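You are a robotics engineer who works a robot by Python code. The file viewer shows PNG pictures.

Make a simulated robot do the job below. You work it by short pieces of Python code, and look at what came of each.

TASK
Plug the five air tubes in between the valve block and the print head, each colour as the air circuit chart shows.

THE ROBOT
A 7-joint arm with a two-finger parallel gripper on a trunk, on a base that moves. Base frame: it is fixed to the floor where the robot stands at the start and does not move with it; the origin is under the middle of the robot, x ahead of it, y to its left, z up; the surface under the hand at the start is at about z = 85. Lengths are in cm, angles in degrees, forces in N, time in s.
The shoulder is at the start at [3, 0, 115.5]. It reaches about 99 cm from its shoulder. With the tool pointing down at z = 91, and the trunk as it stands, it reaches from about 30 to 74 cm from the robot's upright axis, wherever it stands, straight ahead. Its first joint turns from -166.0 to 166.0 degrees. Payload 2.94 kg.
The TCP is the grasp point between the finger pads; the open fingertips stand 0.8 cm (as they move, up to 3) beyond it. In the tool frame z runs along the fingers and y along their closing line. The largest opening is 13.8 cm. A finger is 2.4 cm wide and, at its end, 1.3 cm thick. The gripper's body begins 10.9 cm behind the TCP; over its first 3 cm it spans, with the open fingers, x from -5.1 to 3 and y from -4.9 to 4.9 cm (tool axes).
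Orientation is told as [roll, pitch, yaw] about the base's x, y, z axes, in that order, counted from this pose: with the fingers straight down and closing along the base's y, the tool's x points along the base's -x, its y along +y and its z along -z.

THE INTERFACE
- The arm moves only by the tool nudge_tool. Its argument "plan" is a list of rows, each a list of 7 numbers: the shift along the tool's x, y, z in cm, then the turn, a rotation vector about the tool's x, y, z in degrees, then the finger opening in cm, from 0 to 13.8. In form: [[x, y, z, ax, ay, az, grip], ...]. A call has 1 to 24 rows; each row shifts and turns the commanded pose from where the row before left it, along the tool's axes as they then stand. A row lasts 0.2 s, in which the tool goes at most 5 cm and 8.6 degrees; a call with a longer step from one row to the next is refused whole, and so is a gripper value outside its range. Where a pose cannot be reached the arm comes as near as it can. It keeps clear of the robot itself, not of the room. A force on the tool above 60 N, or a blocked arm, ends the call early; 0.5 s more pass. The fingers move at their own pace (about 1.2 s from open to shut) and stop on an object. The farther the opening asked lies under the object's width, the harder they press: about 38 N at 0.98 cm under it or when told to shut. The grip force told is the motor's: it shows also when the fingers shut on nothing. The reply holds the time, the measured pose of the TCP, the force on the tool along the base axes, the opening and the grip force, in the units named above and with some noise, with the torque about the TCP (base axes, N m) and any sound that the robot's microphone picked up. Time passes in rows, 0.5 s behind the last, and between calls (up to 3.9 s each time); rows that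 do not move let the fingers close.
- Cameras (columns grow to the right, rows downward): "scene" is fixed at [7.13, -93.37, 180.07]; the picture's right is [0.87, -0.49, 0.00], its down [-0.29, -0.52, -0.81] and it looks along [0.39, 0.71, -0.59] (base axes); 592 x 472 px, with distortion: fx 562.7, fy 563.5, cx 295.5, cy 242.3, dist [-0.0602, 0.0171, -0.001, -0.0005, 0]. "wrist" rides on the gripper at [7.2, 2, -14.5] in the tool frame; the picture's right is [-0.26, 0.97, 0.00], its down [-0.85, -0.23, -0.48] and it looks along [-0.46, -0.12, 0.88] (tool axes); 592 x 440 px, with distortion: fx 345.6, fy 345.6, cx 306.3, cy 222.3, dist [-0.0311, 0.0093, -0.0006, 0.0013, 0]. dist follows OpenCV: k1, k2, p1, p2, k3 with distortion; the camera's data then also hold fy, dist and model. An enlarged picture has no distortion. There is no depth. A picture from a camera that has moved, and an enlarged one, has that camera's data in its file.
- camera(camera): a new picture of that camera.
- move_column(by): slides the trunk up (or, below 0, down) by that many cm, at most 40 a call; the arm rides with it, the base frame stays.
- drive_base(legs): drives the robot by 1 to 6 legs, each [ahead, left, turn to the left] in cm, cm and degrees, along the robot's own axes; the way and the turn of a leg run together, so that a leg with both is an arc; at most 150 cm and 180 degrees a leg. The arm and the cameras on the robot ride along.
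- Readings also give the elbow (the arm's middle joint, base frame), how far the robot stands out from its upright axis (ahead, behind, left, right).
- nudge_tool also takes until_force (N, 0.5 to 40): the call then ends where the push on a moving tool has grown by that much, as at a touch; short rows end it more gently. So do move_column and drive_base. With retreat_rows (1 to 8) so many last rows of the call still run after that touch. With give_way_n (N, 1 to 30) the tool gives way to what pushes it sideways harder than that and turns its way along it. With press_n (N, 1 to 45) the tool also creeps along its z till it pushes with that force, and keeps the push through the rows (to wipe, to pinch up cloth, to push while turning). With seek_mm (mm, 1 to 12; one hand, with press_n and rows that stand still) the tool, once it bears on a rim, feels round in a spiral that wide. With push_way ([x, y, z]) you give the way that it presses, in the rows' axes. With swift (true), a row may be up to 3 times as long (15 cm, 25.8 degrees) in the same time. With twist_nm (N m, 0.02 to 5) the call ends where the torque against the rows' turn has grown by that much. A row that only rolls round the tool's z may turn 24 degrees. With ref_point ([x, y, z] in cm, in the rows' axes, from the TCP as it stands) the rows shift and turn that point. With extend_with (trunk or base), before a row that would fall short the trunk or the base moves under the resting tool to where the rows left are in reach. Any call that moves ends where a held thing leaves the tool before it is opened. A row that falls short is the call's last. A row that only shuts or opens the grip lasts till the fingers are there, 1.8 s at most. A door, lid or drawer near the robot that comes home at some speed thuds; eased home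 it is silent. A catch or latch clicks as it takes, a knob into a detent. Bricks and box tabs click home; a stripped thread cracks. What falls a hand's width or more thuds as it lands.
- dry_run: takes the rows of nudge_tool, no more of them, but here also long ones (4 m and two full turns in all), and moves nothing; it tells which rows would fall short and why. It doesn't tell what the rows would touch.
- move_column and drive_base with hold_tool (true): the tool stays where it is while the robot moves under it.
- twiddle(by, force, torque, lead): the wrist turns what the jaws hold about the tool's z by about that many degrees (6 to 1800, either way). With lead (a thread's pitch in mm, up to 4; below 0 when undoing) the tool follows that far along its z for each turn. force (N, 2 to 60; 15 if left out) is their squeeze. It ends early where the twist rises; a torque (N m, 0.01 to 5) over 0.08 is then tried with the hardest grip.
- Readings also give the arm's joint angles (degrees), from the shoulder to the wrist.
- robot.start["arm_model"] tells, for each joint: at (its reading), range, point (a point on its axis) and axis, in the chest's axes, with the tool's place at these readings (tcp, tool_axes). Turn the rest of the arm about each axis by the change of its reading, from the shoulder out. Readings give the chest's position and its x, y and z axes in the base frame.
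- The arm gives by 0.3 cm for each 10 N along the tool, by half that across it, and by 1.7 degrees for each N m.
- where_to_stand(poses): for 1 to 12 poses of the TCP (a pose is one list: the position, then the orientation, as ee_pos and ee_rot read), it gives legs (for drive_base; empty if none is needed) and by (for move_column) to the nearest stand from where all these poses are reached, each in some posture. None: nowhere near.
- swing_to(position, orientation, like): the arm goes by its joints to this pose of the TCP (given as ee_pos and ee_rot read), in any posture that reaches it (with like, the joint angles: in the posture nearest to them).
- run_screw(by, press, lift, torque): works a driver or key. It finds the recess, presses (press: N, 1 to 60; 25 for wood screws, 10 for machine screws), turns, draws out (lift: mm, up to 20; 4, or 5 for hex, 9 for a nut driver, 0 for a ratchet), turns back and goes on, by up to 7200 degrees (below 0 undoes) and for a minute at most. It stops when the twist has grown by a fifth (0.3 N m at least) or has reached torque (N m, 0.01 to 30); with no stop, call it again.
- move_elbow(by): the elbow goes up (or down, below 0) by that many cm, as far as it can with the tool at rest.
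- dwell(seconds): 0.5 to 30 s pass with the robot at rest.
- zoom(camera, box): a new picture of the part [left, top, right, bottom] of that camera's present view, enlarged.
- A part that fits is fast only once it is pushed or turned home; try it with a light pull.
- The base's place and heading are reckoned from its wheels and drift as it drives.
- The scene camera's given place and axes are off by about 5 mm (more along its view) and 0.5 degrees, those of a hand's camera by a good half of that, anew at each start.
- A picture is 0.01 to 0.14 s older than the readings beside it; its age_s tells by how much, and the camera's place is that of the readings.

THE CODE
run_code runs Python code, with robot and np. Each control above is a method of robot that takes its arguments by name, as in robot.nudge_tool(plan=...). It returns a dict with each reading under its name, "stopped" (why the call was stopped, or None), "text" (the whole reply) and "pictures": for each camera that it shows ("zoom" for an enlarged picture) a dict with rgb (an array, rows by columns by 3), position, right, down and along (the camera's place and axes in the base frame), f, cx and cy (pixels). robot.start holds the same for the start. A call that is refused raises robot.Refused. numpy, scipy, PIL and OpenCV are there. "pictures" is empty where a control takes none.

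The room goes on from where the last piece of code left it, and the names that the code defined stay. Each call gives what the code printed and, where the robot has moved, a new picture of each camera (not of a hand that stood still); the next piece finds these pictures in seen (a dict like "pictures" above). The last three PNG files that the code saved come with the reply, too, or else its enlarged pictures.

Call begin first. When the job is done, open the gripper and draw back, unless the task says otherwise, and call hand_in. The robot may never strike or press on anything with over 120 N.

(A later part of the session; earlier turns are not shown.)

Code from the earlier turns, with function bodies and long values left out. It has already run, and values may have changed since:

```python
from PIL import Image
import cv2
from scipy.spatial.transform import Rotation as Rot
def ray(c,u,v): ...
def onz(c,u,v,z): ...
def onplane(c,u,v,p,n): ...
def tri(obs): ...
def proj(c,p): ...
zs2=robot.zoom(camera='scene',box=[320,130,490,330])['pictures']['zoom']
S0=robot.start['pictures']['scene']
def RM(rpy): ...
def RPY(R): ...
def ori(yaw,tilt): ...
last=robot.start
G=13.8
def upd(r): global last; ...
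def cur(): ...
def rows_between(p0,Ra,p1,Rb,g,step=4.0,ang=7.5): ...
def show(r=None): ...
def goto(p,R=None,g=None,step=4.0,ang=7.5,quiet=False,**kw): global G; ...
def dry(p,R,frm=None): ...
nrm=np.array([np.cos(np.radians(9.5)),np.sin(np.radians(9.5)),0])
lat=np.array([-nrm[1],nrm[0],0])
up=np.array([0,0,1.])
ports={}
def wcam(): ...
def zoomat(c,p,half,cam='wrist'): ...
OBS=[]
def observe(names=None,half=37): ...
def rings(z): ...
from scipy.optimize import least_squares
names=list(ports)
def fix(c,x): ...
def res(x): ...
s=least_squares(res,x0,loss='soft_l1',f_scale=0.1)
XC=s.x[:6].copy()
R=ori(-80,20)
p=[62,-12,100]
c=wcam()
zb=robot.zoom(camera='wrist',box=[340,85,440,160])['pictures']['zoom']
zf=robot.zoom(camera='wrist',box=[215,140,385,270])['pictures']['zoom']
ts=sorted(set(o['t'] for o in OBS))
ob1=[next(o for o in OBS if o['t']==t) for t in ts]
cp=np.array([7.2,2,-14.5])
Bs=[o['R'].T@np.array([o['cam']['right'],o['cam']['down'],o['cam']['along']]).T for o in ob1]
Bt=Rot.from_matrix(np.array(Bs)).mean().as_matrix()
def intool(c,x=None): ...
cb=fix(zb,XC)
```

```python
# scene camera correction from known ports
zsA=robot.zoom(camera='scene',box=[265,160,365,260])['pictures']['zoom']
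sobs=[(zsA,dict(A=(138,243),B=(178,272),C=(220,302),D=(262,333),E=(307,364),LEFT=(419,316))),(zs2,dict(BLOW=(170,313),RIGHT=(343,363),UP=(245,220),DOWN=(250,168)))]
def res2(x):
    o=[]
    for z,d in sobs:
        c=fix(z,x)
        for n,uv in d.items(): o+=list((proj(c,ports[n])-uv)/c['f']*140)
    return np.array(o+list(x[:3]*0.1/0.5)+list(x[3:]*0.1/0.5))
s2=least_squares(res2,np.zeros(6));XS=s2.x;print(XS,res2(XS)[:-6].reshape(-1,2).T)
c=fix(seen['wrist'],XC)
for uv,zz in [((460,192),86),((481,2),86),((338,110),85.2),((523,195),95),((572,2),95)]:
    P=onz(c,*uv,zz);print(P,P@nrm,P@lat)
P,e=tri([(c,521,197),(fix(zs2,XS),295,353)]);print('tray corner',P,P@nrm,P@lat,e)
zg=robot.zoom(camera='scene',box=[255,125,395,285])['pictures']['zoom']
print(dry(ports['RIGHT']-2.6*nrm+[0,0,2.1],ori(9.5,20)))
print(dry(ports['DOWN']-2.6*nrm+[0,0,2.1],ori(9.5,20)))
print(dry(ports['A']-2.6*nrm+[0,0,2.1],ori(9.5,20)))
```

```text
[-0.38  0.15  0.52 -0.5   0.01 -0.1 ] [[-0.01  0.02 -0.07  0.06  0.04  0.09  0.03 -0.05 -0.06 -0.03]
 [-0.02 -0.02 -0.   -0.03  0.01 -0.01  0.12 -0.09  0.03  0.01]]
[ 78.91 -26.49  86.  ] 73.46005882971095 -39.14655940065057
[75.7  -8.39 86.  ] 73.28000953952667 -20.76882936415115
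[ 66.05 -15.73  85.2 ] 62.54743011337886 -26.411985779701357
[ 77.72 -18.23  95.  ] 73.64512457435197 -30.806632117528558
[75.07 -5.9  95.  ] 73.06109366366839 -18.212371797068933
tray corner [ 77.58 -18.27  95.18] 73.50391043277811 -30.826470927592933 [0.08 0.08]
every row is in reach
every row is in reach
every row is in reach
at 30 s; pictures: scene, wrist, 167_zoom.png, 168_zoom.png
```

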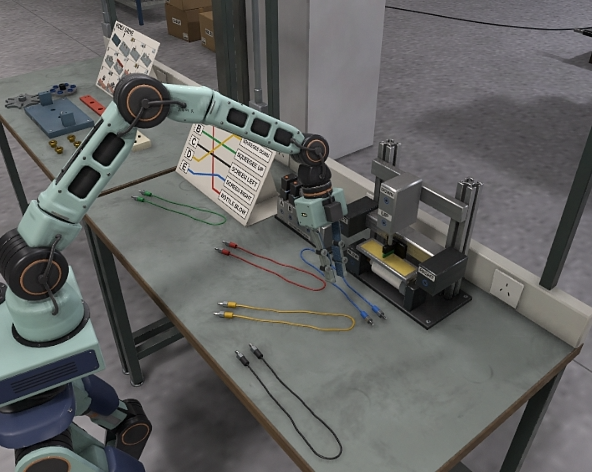

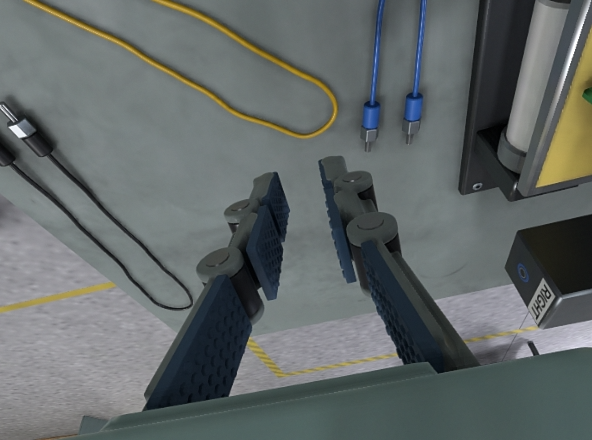

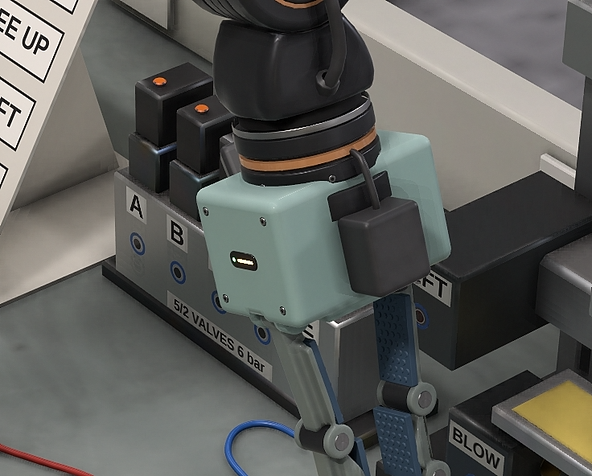

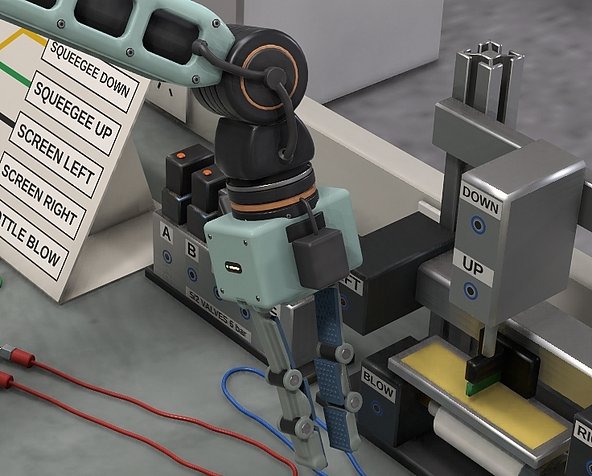

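```python
ZT=85.0;RS=0.7;LS=2.0;LB=3.2;LT=4.6
def cmask(rgb,col):
    h=cv2.cvtColor(cv2.GaussianBlur(rgb,(0,0),1.2),cv2.COLOR_RGB2HSV).astype(int);H,S,V=h[...,0],h[...,1],h[...,2]
    m=dict(blue=(H>100)&(H<120)&(S>95)&(V>45),red=((H<8)|(H>170))&(S>95)&(V>35),green=(H>55)&(H<85)&(S>95)&(V>30),yellow=(H>15)&(H<32)&(S>100)&(V>50),black=(V<62))[col]
    return m.astype(np.uint8)
def projN(c,P):
    q=P-c['position'];d=q@c['along'];return np.c_[c['cx']+c['f']*(q@c['right'])/d,c['cy']+c['f']*(q@c['down'])/d]
def circ(p,a,r,n=48):
    u=np.cross(a,[0.01,0.02,1.]) if abs(a[2])<0.9 else np.cross(a,[0,1.,0]);u/=np.linalg.norm(u);v=np.cross(a,u);t=np.linspace(0,2*np.pi,n,endpoint=False)
    return p+r*(np.outer(np.cos(t),u)+np.outer(np.sin(t),v))
def sleeve_pts(b,a): return np.vstack([circ(b,a,RS-0.08),circ(b+0.08*a,a,RS),circ(b+(LS-0.08)*a,a,RS),circ(b+LS*a,a,RS-0.08)])
DIRS=np.c_[np.cos(np.linspace(0,2*np.pi,180,endpoint=False)),np.sin(np.linspace(0,2*np.pi,180,endpoint=False))]
def hdir(h,el=0): h=np.radians(h);el=np.radians(el);return np.array([np.cos(h)*np.cos(el),np.sin(h)*np.cos(el),np.sin(el)])
def sleeve_contour(z,c,col,mid):
    ppc=c['f']/((mid-c['position'])@c['along']);m=cmask(z['rgb'],col)
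    k=int(0.25*ppc)|1;m=cv2.morphologyEx(m,cv2.MORPH_CLOSE,cv2.getStructuringElement(cv2.MORPH_ELLIPSE,(k,k)))
    k=int(0.7*ppc)|1;mo=cv2.morphologyEx(m,cv2.MORPH_OPEN,cv2.getStructuringElement(cv2.MORPH_ELLIPSE,(k,k)))
    cs,_=cv2.findContours(mo,cv2.RETR_EXTERNAL,cv2.CHAIN_APPROX_NONE);u=projN(c,mid[None])[0]
    cs=[q for q in cs if cv2.contourArea(q)>1.2*ppc**2]
    q=min(cs,key=lambda q:np.linalg.norm(q[:,0].mean(0)-u))[:,0].astype(float)
    return q[::2],ppc
def fitplug(z,col,b,h,freez=False):
    c=fix(z,XC);b=np.array(b,float);q,ppc=sleeve_contour(z,c,col,b+hdir(h))
    m0=onz(c,*q.mean(0),b[2])
    def f(x):
        a=hdir(x[2]);m=np.array([x[0],x[1],x[3] if freez else b[2]]);hs=(projN(c,sleeve_pts(m-a,a))@DIRS.T).max(0)
        return (q@DIRS.T-hs).max(1)/ppc
    s=least_squares(f,[m0[0],m0[1],h]+([b[2]] if freez else []),loss='cauchy',f_scale=0.025,x_scale=[1,1,30]+([1] if freez else []))
    a=hdir(s.x[2]);m=np.array([s.x[0],s.x[1],s.x[3] if freez else b[2]])
    return m-a,s.x[2],np.median(np.abs(s.fun))
def drawplug(im,c,b,a,colr=(255,0,255)):
    for t,r in [(0,RS),(LS,RS),(LB,RS),(LT,0.3)]:
        for u in projN(c,circ(b+t*a,a,r,24)): cv2.circle(im,(int(round(u[0])),int(round(u[1]))),1,colr,-1)
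    return im
def save(ims,name='a.png'):
    h=max(i.shape[0] for i in ims);Image.fromarray(np.hstack([np.pad(i,((0,h-i.shape[0]),(0,0),(0,0))) for i in ims])).save(name)
im=zb['rgb'].copy()
for b,h in [([68.81,-15.25,85.7],-91),([72.32,-14.97,85.7],-88)]:
    print(fitplug(zb,'blue',b,h,True));b,h,e=fitplug(zb,'blue',b,h);print(b,h,e);drawplug(im,fix(zb,XC),b,hdir(h))
ZF=2.5
def gripR(h,tilt,lean=0): return Rot.from_rotvec(np.radians(lean)*hdir(h)).as_matrix()@ori(h,tilt)
R=gripR(-86,12,-5);print(R[:,2]);
if R[0,2]<0.05: R=gripR(-86,12,5)
print(R[:,2])
tipc=b+1.35*hdir(h);tipc[2]=85.5
p=tipc-R[:,2]*(ZF+4.5)
goto(p-1.5*nrm+[0,0,2],R);goto(p,R,until_force=4);upd(robot.dwell(seconds=0.5))
c=wcam();z=zoomat(fix(c,XC),b+2*hdir(h),50)
print(fitplug(z,'blue',b,h,True));b2,h2,e=fitplug(z,'blue',b,h);print(b2,h2,e)
save([im,drawplug(z['rgb'].copy(),fix(z,XC),b2,hdir(h2))])
```

```text
(array([ 68.76, -15.29,  85.66]), np.float64(-89.01412150549542), np.float64(0.021411131290138948))
[ 68.75 -15.26  85.7 ] -89.01571277142324 0.022181047181889672
(array([ 72.25, -14.99,  85.64]), np.float64(-83.77825170178794), np.float64(0.023130541063685263))
[ 72.31 -14.95  85.7 ] -87.42982956368817 0.0221024883244449
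[-0.07 -0.21 -0.97]
[ 0.1  -0.2  -0.97]
t 31.1 pos [ 70.08 -15.15  94.28] rot [  4.7 -11.7 -86.9] F [-0.2 -0.1  0. ] gap 2.19 gf 0.0 J [  1.   57.9 -16.1  57.3   3.6  58.8  75.9] stop None
t 32.5 pos [ 71.86 -14.82  92.4 ] rot [  5.2 -12.2 -87.1] F [-0.3 -0.1  0.6] gap 2.19 gf 0.1 J [  1.1  62.4 -16.1  51.9   3.8  59.3  77.1] stop None
(array([ 72.13, -15.07,  85.57]), np.float64(-86.62956056144512), np.float64(0.027383321542300366))
[ 72.09 -15.    85.7 ] -83.60396329329075 0.028609307064211473
at 33 s; pictures: scene, wrist, a.png
```

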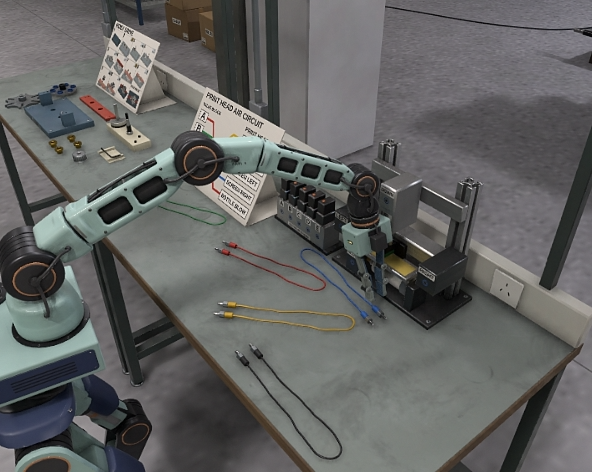

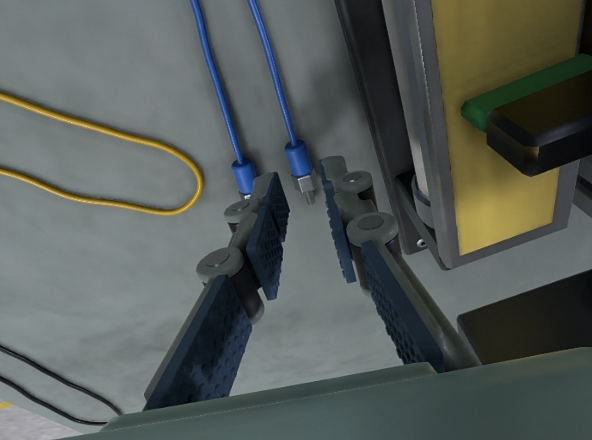

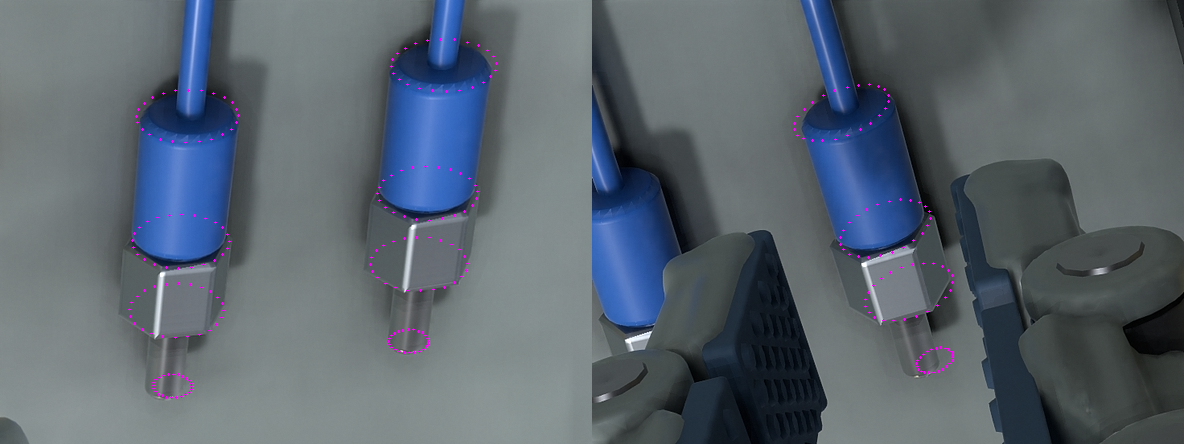

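```python
c=fix(z,XC);A=onz(c,251,108,85.7);B=onz(c,329,363,85.7);print(A,B,np.linalg.norm(A-B),np.degrees(np.arctan2(*(B-A)[1::-1])))
def sleeve_pts(b,a,R_=0.68,t0=0.05,t1=1.95,ch=0.15): return np.vstack([circ(b+t0*a,a,R_-ch),circ(b+(t0+0.3*ch)*a,a,R_-0.3*ch),circ(b+(t0+ch)*a,a,R_),circ(b+(t1-ch)*a,a,R_),circ(b+(t1-0.3*ch)*a,a,R_-0.3*ch),circ(b+t1*a,a,R_-ch)])
def fitplug(z,col,b,h,verbose=False):
    c=fix(z,XC);b=np.array(b,float);q,ppc=sleeve_contour(z,c,col,b+hdir(h))
    m0=onz(c,*q.mean(0),b[2])
    def f(x):
        a=hdir(x[2]);m=np.array([x[0],x[1],b[2]]);hs=(projN(c,sleeve_pts(m-a,a,x[3],1-x[4],1+x[4]))@DIRS.T).max(0)
        return (q@DIRS.T-hs).max(1)/ppc
    s=least_squares(f,[m0[0],m0[1],h,0.67,0.95],loss='cauchy',f_scale=0.02,x_scale=[1,1,30,1,1])
    a=hdir(s.x[2]);m=np.array([s.x[0],s.x[1],b[2]])
    return m-a,s.x[2],np.r_[np.median(np.abs(s.fun))*10,s.x[3:]]
print(fitplug(zb,'blue',[68.81,-15.25,85.7],-91),fitplug(zb,'blue',[72.32,-14.97,85.7],-88),fitplug(z,'blue',b,h),sep='\n')
print(tri([(fix(zb,XC),443,66),(c,251,108)]),tri([(fix(zb,XC),406,341),(c,329,363)]))
zs=zoomat(fix(S0,XS),[70,-14,100],65,'scene')
```

```text
[ 72.13 -14.95  85.7 ] [ 72.38 -19.57  85.7 ] 4.625688108254431 -86.89920525371808
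(array([ 68.79, -15.26,  85.7 ]), np.float64(-91.18854822860312), array([0.06, 0.66, 1.05]))
(array([ 72.28, -14.95,  85.7 ]), np.float64(-86.99531609781252), array([0.05, 0.66, 1.05]))
(array([ 72.16, -15.  ,  85.7 ]), np.float64(-87.79752744673524), array([0.06, 0.66, 1.04]))
(array([ 72.13, -14.71,  86.17]), array([0.01, 0.01])) (array([ 72.38, -19.36,  85.97]), array([0.01, 0.01]))
at 33 s; pictures: 179_zoom.png
```

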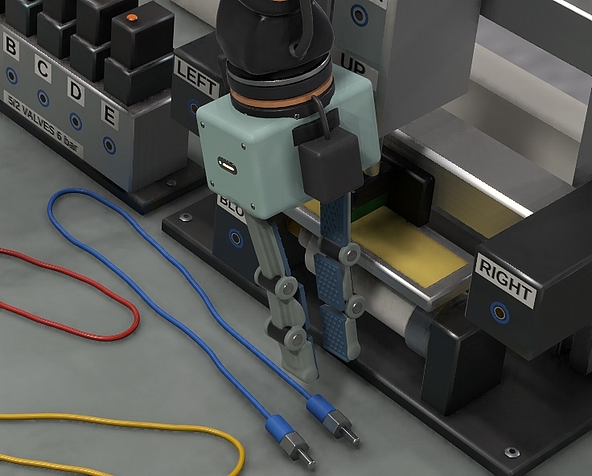

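```python
CT=intool(zf)
def cw(z,pose=None):
    p,R=pose or cur();d=dict(z);d['position']=p+R@CT['position']
    for k in ('right','down','along'): d[k]=R@CT[k]
    return d
def fitplug(z,col,b,h):
    c=cw(z);b=np.array(b,float);q,ppc=sleeve_contour(z,c,col,b+hdir(h))
    m0=onz(c,*q.mean(0),b[2])
    def f(x):
        a=hdir(x[2]);m=np.array([x[0],x[1],b[2]]);hs=(projN(c,sleeve_pts(m-a,a,x[3],1-x[4],1+x[4]))@DIRS.T).max(0)
        return (q@DIRS.T-hs).max(1)/ppc
    s=least_squares(f,[m0[0],m0[1],h,0.67,1.03],loss='cauchy',f_scale=0.02,x_scale=[1,1,30,1,1])
    a=hdir(s.x[2]);m=np.array([s.x[0],s.x[1],b[2]])
    return m-a,s.x[2],np.r_[np.median(np.abs(s.fun))*10,s.x[3:]]
b,h,e=fitplug(z,'blue',b,h);print(b,h,e)
R=gripR(-87,12,5)
tipc=b+1.35*hdir(h);tipc[2]=85.7
p=tipc-R[:,2]*(ZF+1.3)
goto(p,R,g=2.1,until_force=4);upd(robot.dwell(seconds=0.5));show()
def zhand(): return robot.zoom(camera='wrist',box=[255,140,355,225])['pictures']['zoom']
z=zhand();b2,h2,e=fitplug(z,'blue',b,h);p,R=cur();print(b2,h2,e,'in tool',R.T@(b2+1.35*hdir(h2)-p),R.T@hdir(h2))
save([drawplug(z['rgb'].copy(),cw(z),b2,hdir(h2))])
```

```text
[ 72.2  -15.04  85.7 ] -87.70121665297265 [0.06 0.66 1.05]
t 34.6 pos [ 72.01 -15.73  89.29] rot [  5.2 -12.2 -88. ] F [ 0.5 -0.1  0. ] gap 2.05 gf 0.0 J [  1.9  65.5 -16.1  50.9   4.2  57.3  77.7] stop None
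t 35.1 pos [ 71.99 -15.72  89.31] rot [  5.2 -12.2 -88. ] F [ 0.8 -0.5 -0.5] gap 2.05 gf 0.1 J [  1.9  65.4 -16.1  51.    4.2  57.2  77.7] stop None
[ 72.25 -15.06  85.7 ] -87.34865306495143 [0.06 0.65 1.06] in tool [ 0.08 -0.03  3.69] [-0.98 -0.01  0.21]
at 35 s; pictures: scene, wrist, a.png
```

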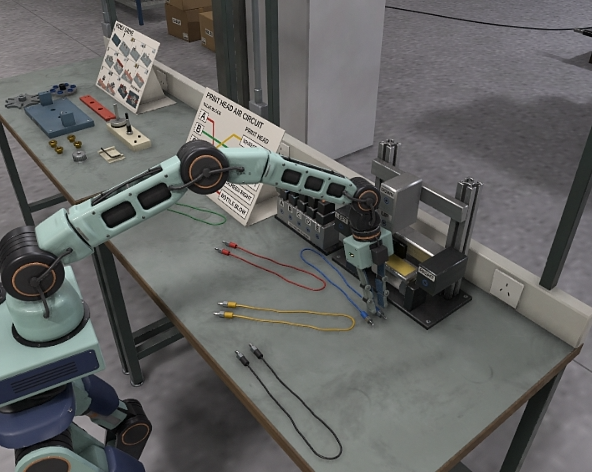

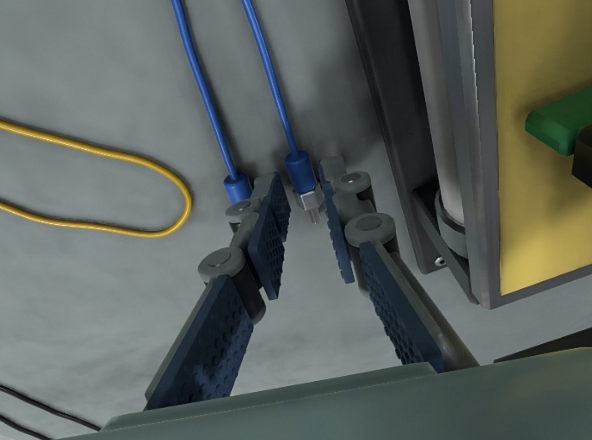

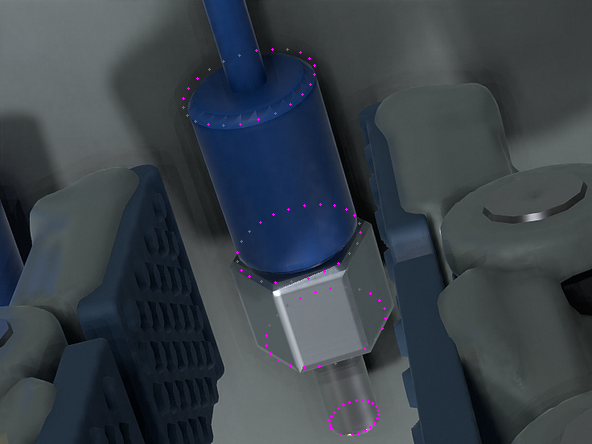

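```python
def rel(d,n=1,g=None,**kw):
    global G
    if g is not None: G=g
    r=upd(robot.nudge_tool(plan=[[float(x)/n for x in d]+[0,0,0,G]]*n,**kw));return r
def relw(d,n=1,g=None,**kw): return rel(cur()[1].T@np.array(d,float),n,g,**kw)
r=rel([0,0,2.2],n=16,until_force=2.5);show();print(r['text'])
upd(robot.dwell(seconds=0.5));show()
z=zhand();save([z['rgb']])
```

```text
t 37.7 pos [ 71.96 -16.03  88.26] rot [  5.1 -12.2 -88.1] F [0.2 0.7 0.7] gap 2.05 gf 0.0 J [  2.1  66.6 -16.   50.5   4.3  56.5  77.7] stop stopped in row 10: the force on the tool changed by as much as was asked; the commanded pose now lies on the row's line, as far along as the tool got
time: 37.7
ee_pos: [71.96, -16.03, 88.26]
ee_rot: [5.1, -12.2, -88.1]
wrist_force: [0.2, 0.7, 0.7]
torque: [-0.01, 0.0, -0.01]
finger_gap: 2.05
gripper_force: 0.0
joint angles: [2.1, 66.6, -16.0, 50.5, 4.3, 56.5, 77.7]
elbow: [37.13, -1.88, 126.97]
joints allow a turn about the tool's z of: [110.0, -270.0]
trunk travel left (down, up): [-37.5, 7.9]
robot x, y, heading: [-0.14, -0.22, -0.1]
stands out: [75.7, 28.3, 28.3, 28.3]
chest position: [-0.09, -0.0, 115.46]
chest axes: [[1.0, 0.0, 0.0001], [0.0, 1.0, 0.0], [-0.0001, 0.0, 1.0]]
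stopped in row 10: the force on the tool changed by as much as was asked; the commanded pose now lies on the row's line, as far along as the tool got
t 38.2 pos [ 71.96 -16.02  88.26] rot [  5.2 -12.2 -88.1] F [-0.3 -0.2  0.2] gap 2.05 gf 0.0 J [  2.1  66.6 -16.   50.6   4.3  56.5  77.7] stop None
at 38 s; pictures: scene, wrist, a.png
```

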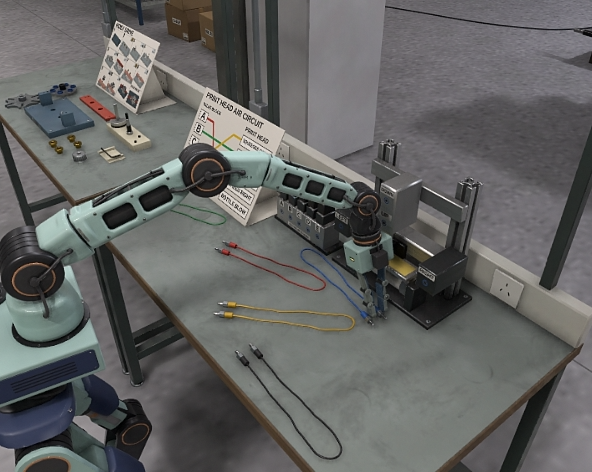

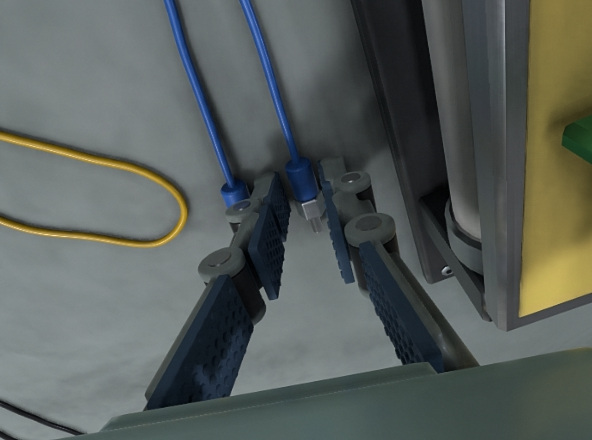

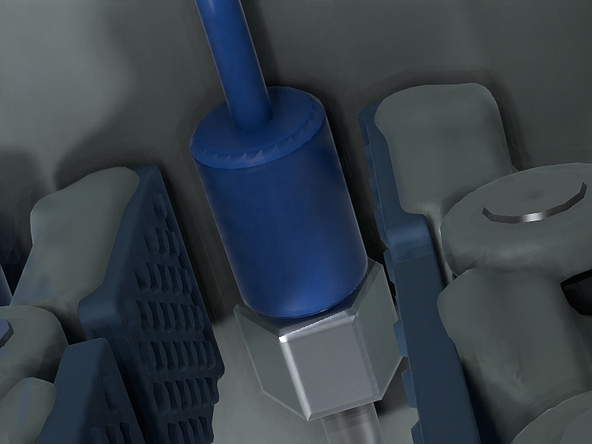

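```python
def still(n=3,g=None):
    return rel([0,0,0],n,g)
for i in range(4):
    r=rel([0,0,0.1],n=1,until_force=6);still(4);show()
    if last['wrist_force'][2]>3 or r['stopped']: break
z=zhand();b2,h2,e=fitplug(z,'blue',b,h);p,R=cur();print(b2,h2,e,'in tool',R.T@(b2+1.35*hdir(h2)-p),R.T@hdir(h2))
```

```text
t 39.5 pos [ 71.96 -16.02  88.25] rot [  5.1 -12.2 -88.1] F [ 0.  -0.1  1.6] gap 2.05 gf 0.0 J [  2.1  66.6 -16.   50.5   4.3  56.5  77.7] stop None
t 40.9 pos [ 71.95 -16.02  88.25] rot [  5.1 -12.2 -88.1] F [0.  0.  3.7] gap 2.05 gf 0.1 J [  2.1  66.6 -16.   50.5   4.3  56.5  77.7] stop None
[ 72.19 -15.19  85.7 ] -86.73253771162153 [0.06 0.67 1.04] in tool [0.02 0.06 2.62] [-0.98  0.    0.21]
at 41 s; pictures: scene, wrist, 192_zoom.png
```

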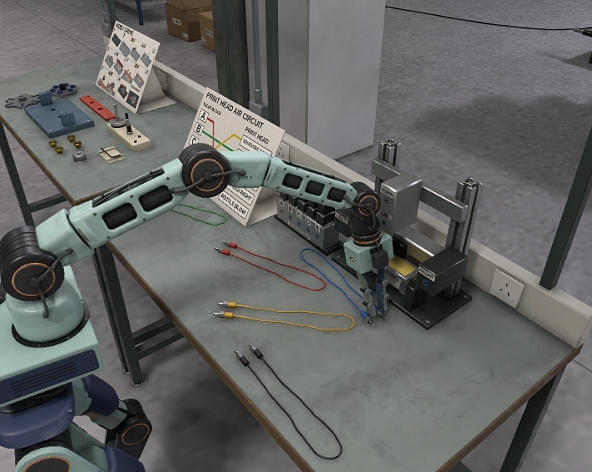

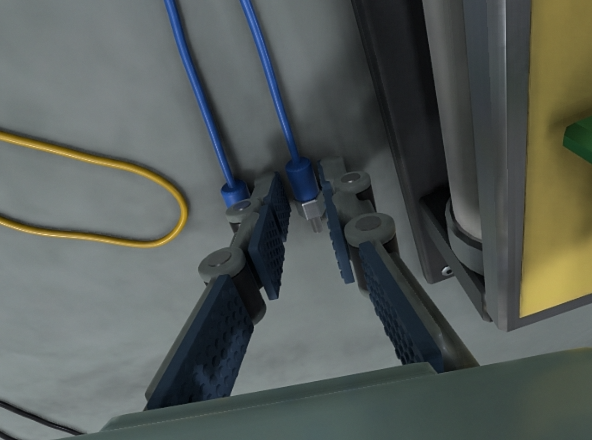

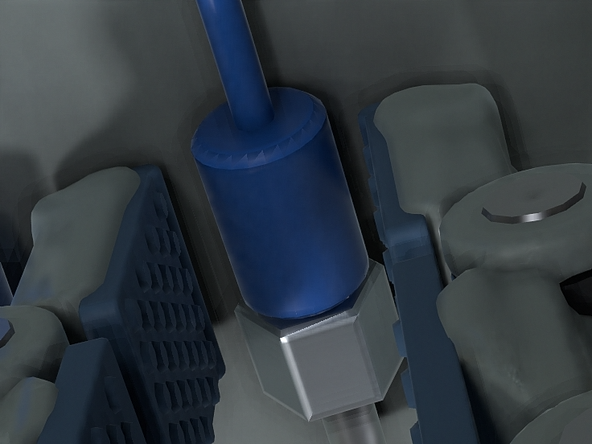

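```python
rel([0,0,-0.25]);show()
still(1,g=0.0);still(3);show()
PICK=cur()
z1=zhand()
rel([0,0,-4],n=4);still(3);show()
def zhand(): return robot.zoom(camera='wrist',box=[250,140,370,240])['pictures']['zoom']
z2=zhand()
p,R=cur()
zs=zoomat(fix(S0,XS),p+R[:,2]*2,25,'scene')
save([z1['rgb'],z2['rgb'],zs['rgb']])
```

```text
t 41.5 pos [ 71.92 -16.01  88.31] rot [  5.1 -12.2 -88.1] F [0.6 0.8 0.9] gap 2.05 gf 0.2 J [  2.1  66.5 -16.   50.6   4.3  56.6  77.7] stop None
t 42.9 pos [ 71.89 -15.82  88.28] rot [  5.4 -11.8 -88.2] F [ 0.3 -0.1  1.6] gap 1.43 gf 37.8 J [  2.3  66.2 -15.8  51.1   4.6  56.2  77.4] stop None
t 44.9 pos [ 71.57 -15.02  92.13] rot [  5.4 -11.8 -88.2] F [-0.5  0.  -0.6] gap 1.43 gf 38.2 J [  1.3  62.1 -16.2  52.7   4.3  58.7  77.5] stop None
at 45 s; pictures: scene, wrist, a.png
```

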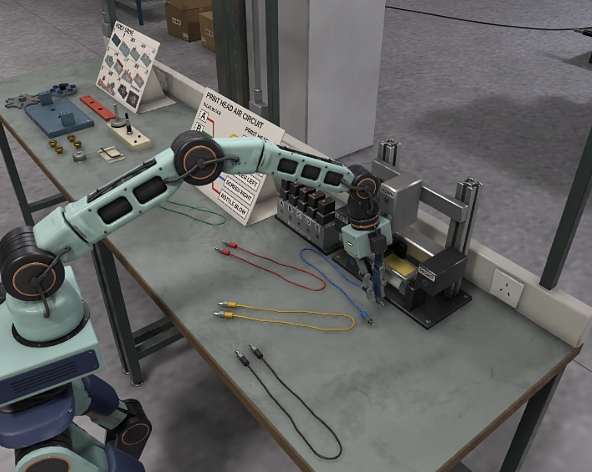

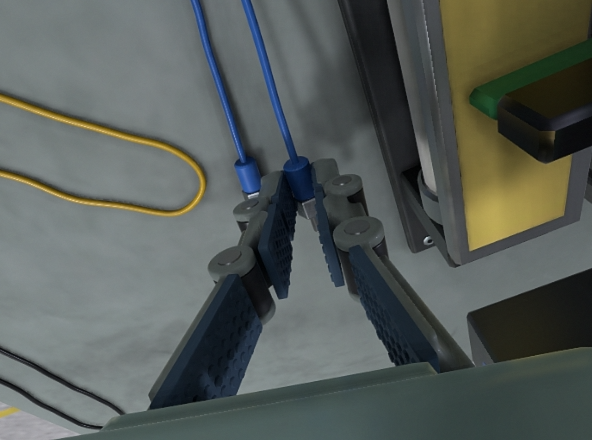

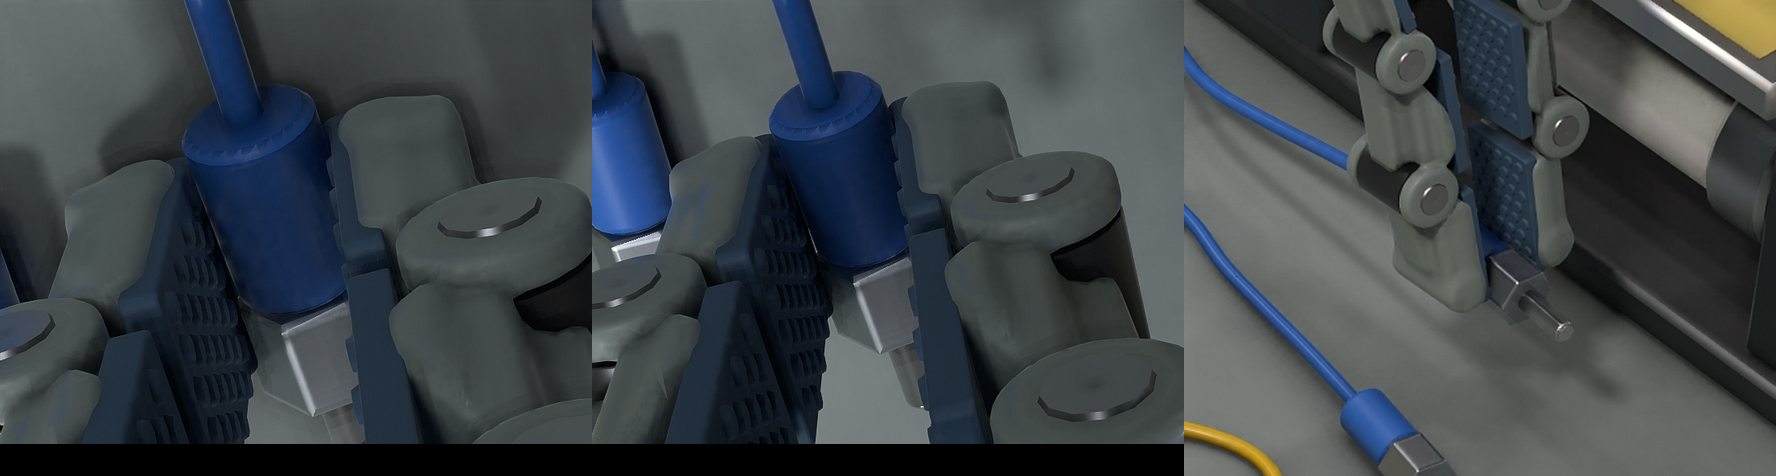

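```python
ct=intool(z2)
def inhand(z,back,tip,tilt):
    ct=intool(z);a=np.array([-np.cos(np.radians(tilt)),0,np.sin(np.radians(tilt))])
    o,d1=ray(ct,*back);_,d2=ray(ct,*tip)
    s=np.linalg.lstsq(np.c_[-d1,d2],LT*a,rcond=None)[0]
    print('by length: back',o+s[0]*d1,'tip',o+s[1]*d2)
    print('by y=0: back',onplane(ct,*back,[0,0,0],[0,1,0]),'tip',onplane(ct,*tip,[0,0,0],[0,1,0]))
    p0=np.array([0,0,2.2]);nn=np.array([a[2],0,-a[0]])
    print('by z=2.2: back',onplane(ct,*back,p0,nn),'tip',onplane(ct,*tip,p0,nn))
inhand(z2,(228,103),(326,397),11.8)
goto([66,-12,104],gripR(-80,12,5),step=2.5)
goto([60,3,106],ori(-20,12),step=2.5,ang=6)
```

```text
by length: back [ 1.45 -0.04  2.15] tip [-3.05 -0.04  3.09]
by y=0: back [1.55 0.   1.84] tip [-2.85  0.    2.72]
by z=2.2: back [ 1.54 -0.    1.88] tip [-2.89 -0.01  2.8 ]
t 46.6 pos [ 65.86 -12.1  103.98] rot [  5.2 -12.2 -81.1] F [-0.7  0.3  0.3] gap 1.43 gf 37.6 J [ -3.4  41.8 -16.8  71.    1.2  59.6  71.6] stop None
t 49.2 pos [ 60.27   3.1  106.26] rot [  0.1 -12.  -20.3] F [ 0.2 -0.3 -0.3] gap 1.43 gf 38.7 J [-6.5 27.2 -1.3 90.3 -5.8 51.8 28.8] stop None
at 49 s; pictures: scene, wrist
```

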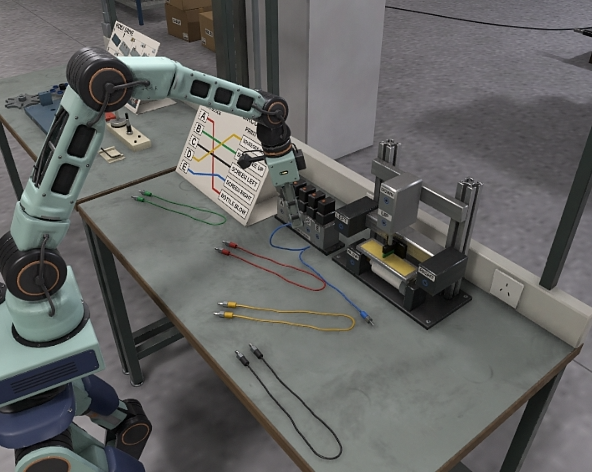

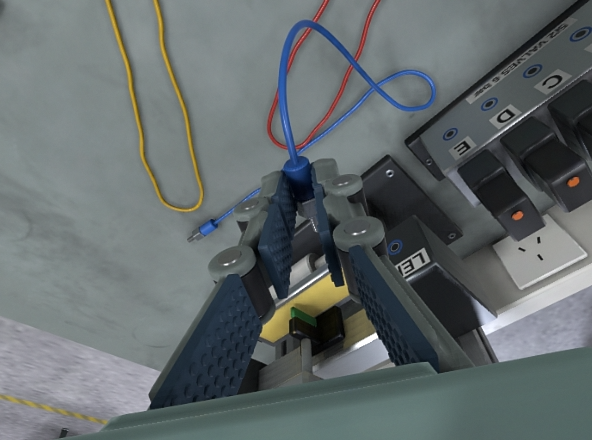

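```python
HN=9.4;nrm=hdir(HN);lat=np.array([-nrm[1],nrm[0],0])
TIP=np.array([-2.95,0,2.9]);TILT=11.8
def port_pose(n,standoff,dl=0,dz=0):
    R=ori(HN,TILT);return ports[n]-standoff*nrm+dl*lat+dz*up-R@TIP,R
goto(*port_pose('E',5,0,9),step=2.5,ang=6)
goto(*port_pose('E',2.5),step=2.0,until_force=5);still(3);show()
def look(n,half=22,nm='a.png'):
    p,R=cur();tip=p+R@TIP
    zw=robot.zoom(camera='wrist',box=[255,160,375,260])['pictures']['zoom']
    zs=zoomat(fix(S0,XS),ports[n]-1.5*nrm,half,'scene')
    return zw,zs
zw,zs=look('E');print(rings(zw),rings(zs));save([zw['rgb'],zs['rgb']])
```

```text
t 50.6 pos [ 63.85  11.12 100.57] rot [  0.1 -11.6   9.5] F [ 0.3 -0.3  0.3] gap 1.43 gf 37.7 J [-5.  37.6  8.  83.  -6.8 48.3  5.4] stop None
t 54.7 pos [66.61 11.34 91.95] rot [ -0.2 -11.8   9.5] F [-0.4  1.3  0.1] gap 1.43 gf 37.6 J [-6.  48.2  6.6 79.2 -8.  41.1  6. ] stop None
t 55.4 pos [66.61 11.36 91.96] rot [ -0.2 -11.8   9.5] F [0.4 0.2 0.5] gap 1.43 gf 37.4 J [-6.  48.2  6.6 79.2 -8.  41.1  6. ] stop None
[] [(346.995361328125, 221.46878051757812, 28.368167877197266, 55.08076858520508, np.float64(0.01588441446643108))]
at 55 s; pictures: scene, wrist, a.png
```

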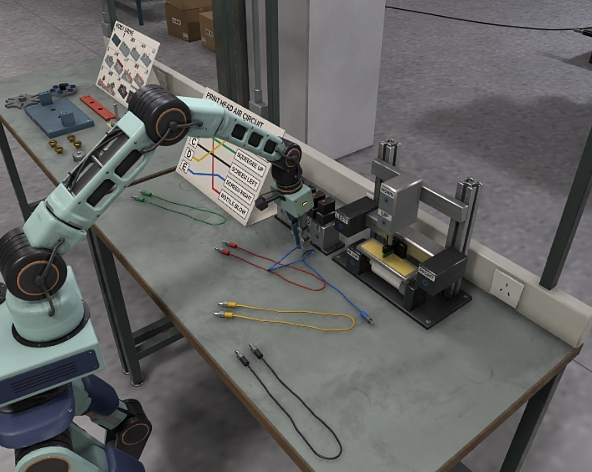

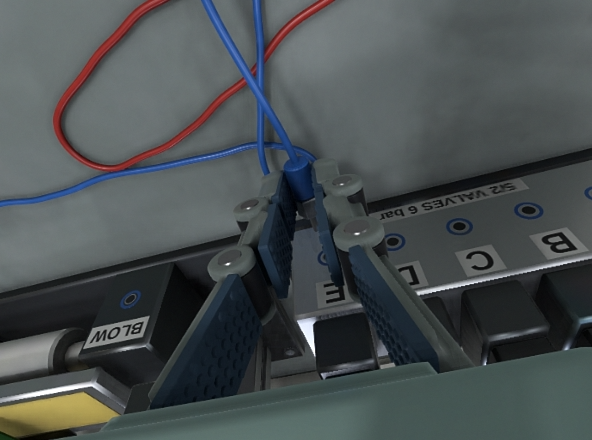

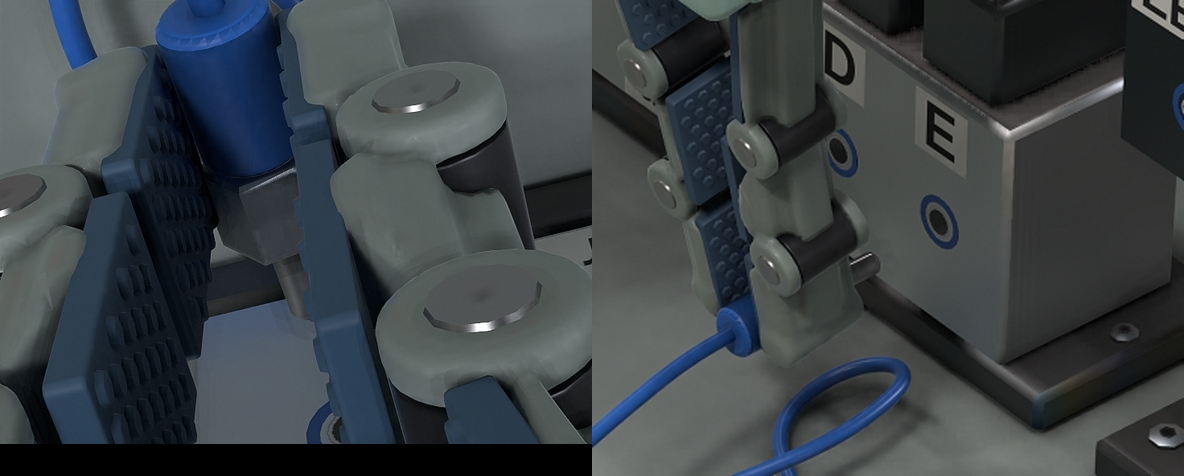

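```python
PD=dict(A=(16.31,89.6),B=(12.31,89.6),C=(8.31,89.6),D=(4.31,89.6),E=(0.31,89.6),BLOW=(-13.68,89.42),LEFT=(-8.69,97.96),UP=(-22.62,106.66),DOWN=(-22.62,112.66),RIGHT=(-36.55,97.96))
n95=hdir(9.5);l95=np.array([-n95[1],n95[0],0]);O=73.46*n95
for n,(l,zz) in PD.items(): ports[n]=O+l*lat+zz*up
RR=0.75
def locate(names=None,verbose=True,half=37):
    c=cw(wcam());obs={}
    for n in names or ports:
        if n in obs or (ports[n]-c['position'])@c['along']<3: continue
        u,v=proj(c,ports[n])
        if not(10<u<582 and 10<v<400): continue
        z=cw(zoomat(c,ports[n],half))
        for rg in rings(z):
            P=onplane(z,rg[0],rg[1],ports[n],nrm);k=min(ports,key=lambda k:np.linalg.norm(ports[k]-P))
            if np.linalg.norm(ports[k]-P)<1.2 and k not in obs: obs[k]=(z,rg)
    def ell(z,P):
        (cx,cy),(a,b),an=cv2.fitEllipse(projN(z,circ(P,nrm,RR)).astype(np.float64).astype(np.float32));return np.array([cx,cy,max(a,b)])
    def f(x):
        o=[]
        for k,(z,rg) in obs.items():
            d=(ports[k]-z['position'])@z['along'];o+=list((ell(z,ports[k]+x)[:2]-rg[:2])/z['f']*d/0.03)
        return np.array(o+list(x/0.3))
    s=least_squares(f,np.zeros(3),diff_step=None,x_scale=1,jac=lambda x:np.array([(f(x+0.02*e)-f(x-0.02*e))/0.04 for e in np.eye(3)]).T)
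    if verbose: print('rings',list(obs),'offset n,lat,z',np.array([s.x@nrm,s.x@lat,s.x[2]]),'res',s.fun[:-3]*0.03,'size',np.array([max(rg[2:4])/ell(z,ports[k]+s.x)[2] for k,(z,rg) in obs.items()]))
    return s.x
def nlz(v): return np.array([v@nrm,v@lat,v[2]])
off=locate();p,R=cur();print('tip - port',nlz(p+R@TIP-ports['E']-off))
cs=fix(zs,XS);rg=rings(zs)[0];sh=np.array(rg[:2])-proj(cs,ports['E']);print('scene shift',sh)
rel_=p+R@TIP-off
print('pred tip',proj(cs,rel_)+sh,'per cm n,lat,z',[proj(cs,rel_+d)-proj(cs,rel_) for d in (nrm,lat,up)])
im=zs['rgb'].copy();c2=dict(cs);c2['cx']+=sh[0];c2['cy']+=sh[1]
a=R@np.array([-np.cos(np.radians(TILT)),0,np.sin(np.radians(TILT))])
drawplug(im,c2,rel_-LT*a,a)
save([cv2.resize(im[160:400,100:400],None,fx=3,fy=3,interpolation=cv2.INTER_CUBIC)])
```

```text
rings ['B', 'C', 'BLOW'] offset n,lat,z [0.08 0.06 0.01] res [-0.01  0.01  0.01  0.   -0.   -0.01] size [0.99 0.99 1.  ]
tip - port [-2.49 -0.17  0.12]
scene shift [-2.47  0.17]
pred tip [275.6  257.13] per cm n,lat,z [array([ 30.64, -14.63]), array([-25.39, -18.5 ]), array([  0.71, -32.28])]
at 55 s; pictures: a.png
```

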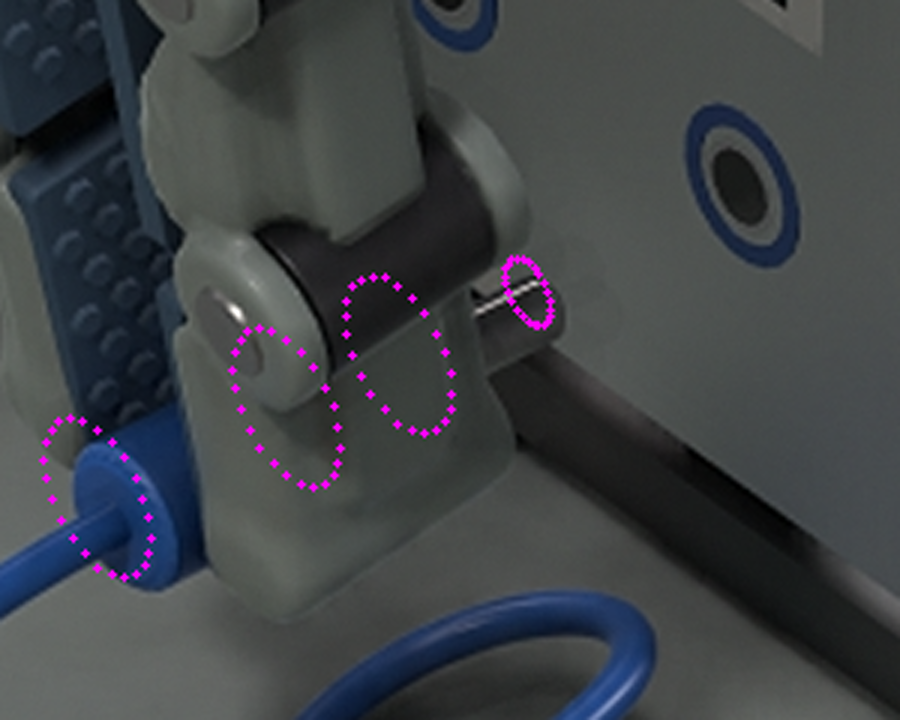

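```python
TIP=np.array([-3.07,-0.04,3.14])
def err(n,off): p,R=cur();return p+R@TIP-ports[n]-off
def scene_check(n,off,half=22,crop=(120,100)):
    zs=zoomat(fix(S0,XS),ports[n]-1.5*nrm,half,'scene');cs=fix(zs,XS);u=proj(cs,ports[n])
    rg=[r for r in rings(zs) if np.hypot(*(np.array(r[:2])-u))<15]
    if rg: SH[n]=np.array(rg[0][:2])-u
    sh=SH.get(n,np.zeros(2));cs['cx']+=sh[0];cs['cy']+=sh[1]
    p,R=cur();a=R@np.array([-np.cos(np.radians(TILT)),0,np.sin(np.radians(TILT))]);t=p+R@TIP-off
    u0=(u+[-190,-70]).astype(int);u0=np.maximum(u0,0);k=2.4
    im=cv2.resize(zs['rgb'][u0[1]:u0[1]+190,u0[0]:u0[0]+246],None,fx=k,fy=k,interpolation=cv2.INTER_CUBIC)
    c2=dict(cs);c2['f']*=k;c2['cx']=(cs['cx']-u0[0]+0.5)*k-0.5;c2['cy']=(cs['cy']-u0[1]+0.5)*k-0.5
    for tt,r in [(-LT,0.66),(0,0.3)]:
        for q in projN(c2,circ(t+tt*a,a,r,12)): cv2.circle(im,(int(round(q[0])),int(round(q[1]))),1,(255,0,255),-1)
    return im,c2
SH={}
scene_check('E',off)
e=err('E',off);print(nlz(e));relw(-e-0.5*nrm,n=4,until_force=4);still(4);show()
off=locate();print(nlz(err('E',off)))
im,c2=scene_check('E',off);zw=robot.zoom(camera='wrist',box=[255,160,375,260])['pictures']['zoom'];save([zw['rgb'],im])
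```

```text
[-2.33 -0.21 -0.09]
t 57.6 pos [68.34 11.87 91.9 ] rot [ -0.2 -11.8   9.5] F [-1.  -0.3 -0.9] gap 1.43 gf 38.2 J [-6.5 50.9  6.6 73.9 -8.  43.7  5.9] stop None
rings ['B', 'C', 'BLOW'] offset n,lat,z [ 0.08  0.01 -0.02] res [-0.    0.01  0.01  0.   -0.01 -0.01] size [0.99 0.99 1.  ]
[-0.53  0.05 -0.13]
at 58 s; pictures: scene, wrist, a.png
```

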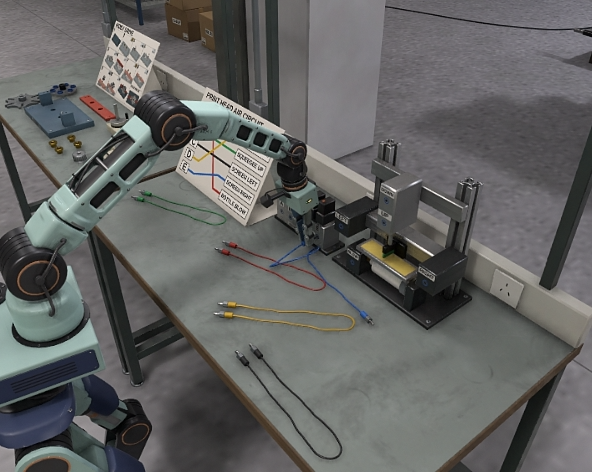

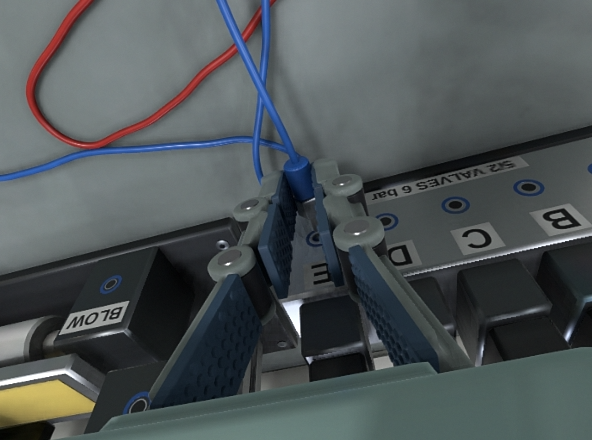

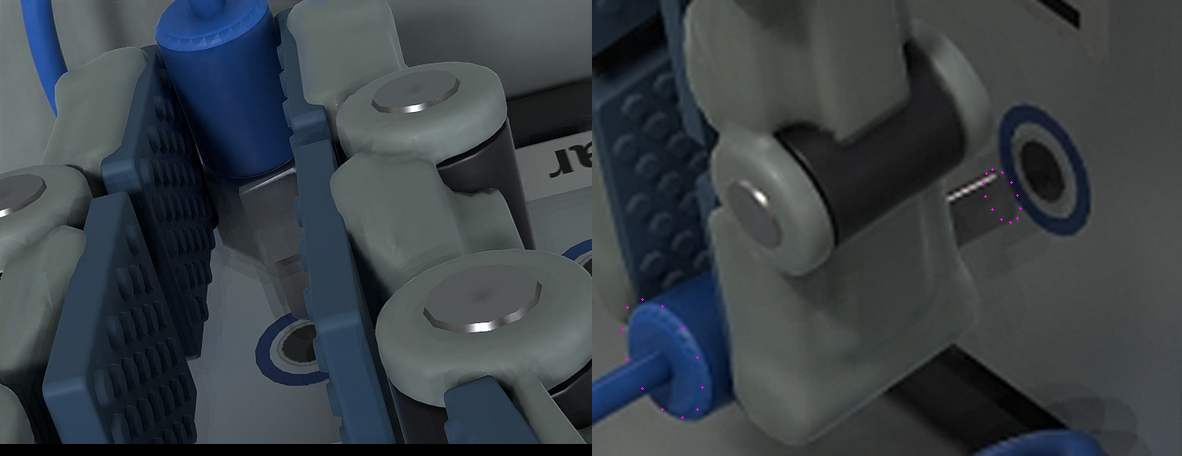

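```python
def st(n,off):
    print('e',nlz(err(n,off)),'F',nlz(np.array(last['wrist_force'])),'T',np.array(last['torque']),'gap',last['finger_gap'],'rot',np.array(last['ee_rot']),(last['stopped'] or '')[:40],[l for l in last['text'].split('\n') if 'sound' in l or 'hear' in l or 'click' in l])
relw(0.13*up-0.05*lat);still(3);st('E',off)
r=relw(1.6*nrm,n=12,until_force=4);st('E',off);print(r['text'][-300:])
still(3);st('E',off)
im,c2=scene_check('E',off);zw=robot.zoom(camera='wrist',box=[255,160,375,260])['pictures']['zoom'];save([zw['rgb'],im])
```

```text
e [-0.4  0.   0.1] F [ 0.13  0.79 -0.2 ] T [ 0.   -0.02  0.01] gap 1.43 rot [ -0.2 -11.8   9.5]  []
e [ 0.04 -0.12  0.01] F [-0.36 -1.56  1.5 ] T [-0.03 -0.01 -0.03] gap 1.43 rot [ -0.3 -11.6   9.3] stopped in row 7: the force on the tool  []
tands out: [71.7, 28.3, 28.3, 28.3]
chest position: [-0.1, -0.01, 115.46]
chest axes: [[1.0, 0.0, 0.0001], [0.0, 1.0, 0.0001], [-0.0001, -0.0001, 1.0]]
stopped in row 7: the force on the tool changed by as much as was asked; the commanded pose now lies on the row's line, as far along as the tool got
e [ 0.04 -0.12  0.02] F [-1.25 -2.02  0.2 ] T [-0.03  0.07 -0.06] gap 1.43 rot [ -0.4 -11.6   9.4]  []
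at 61 s; pictures: scene, wrist, a.png
```

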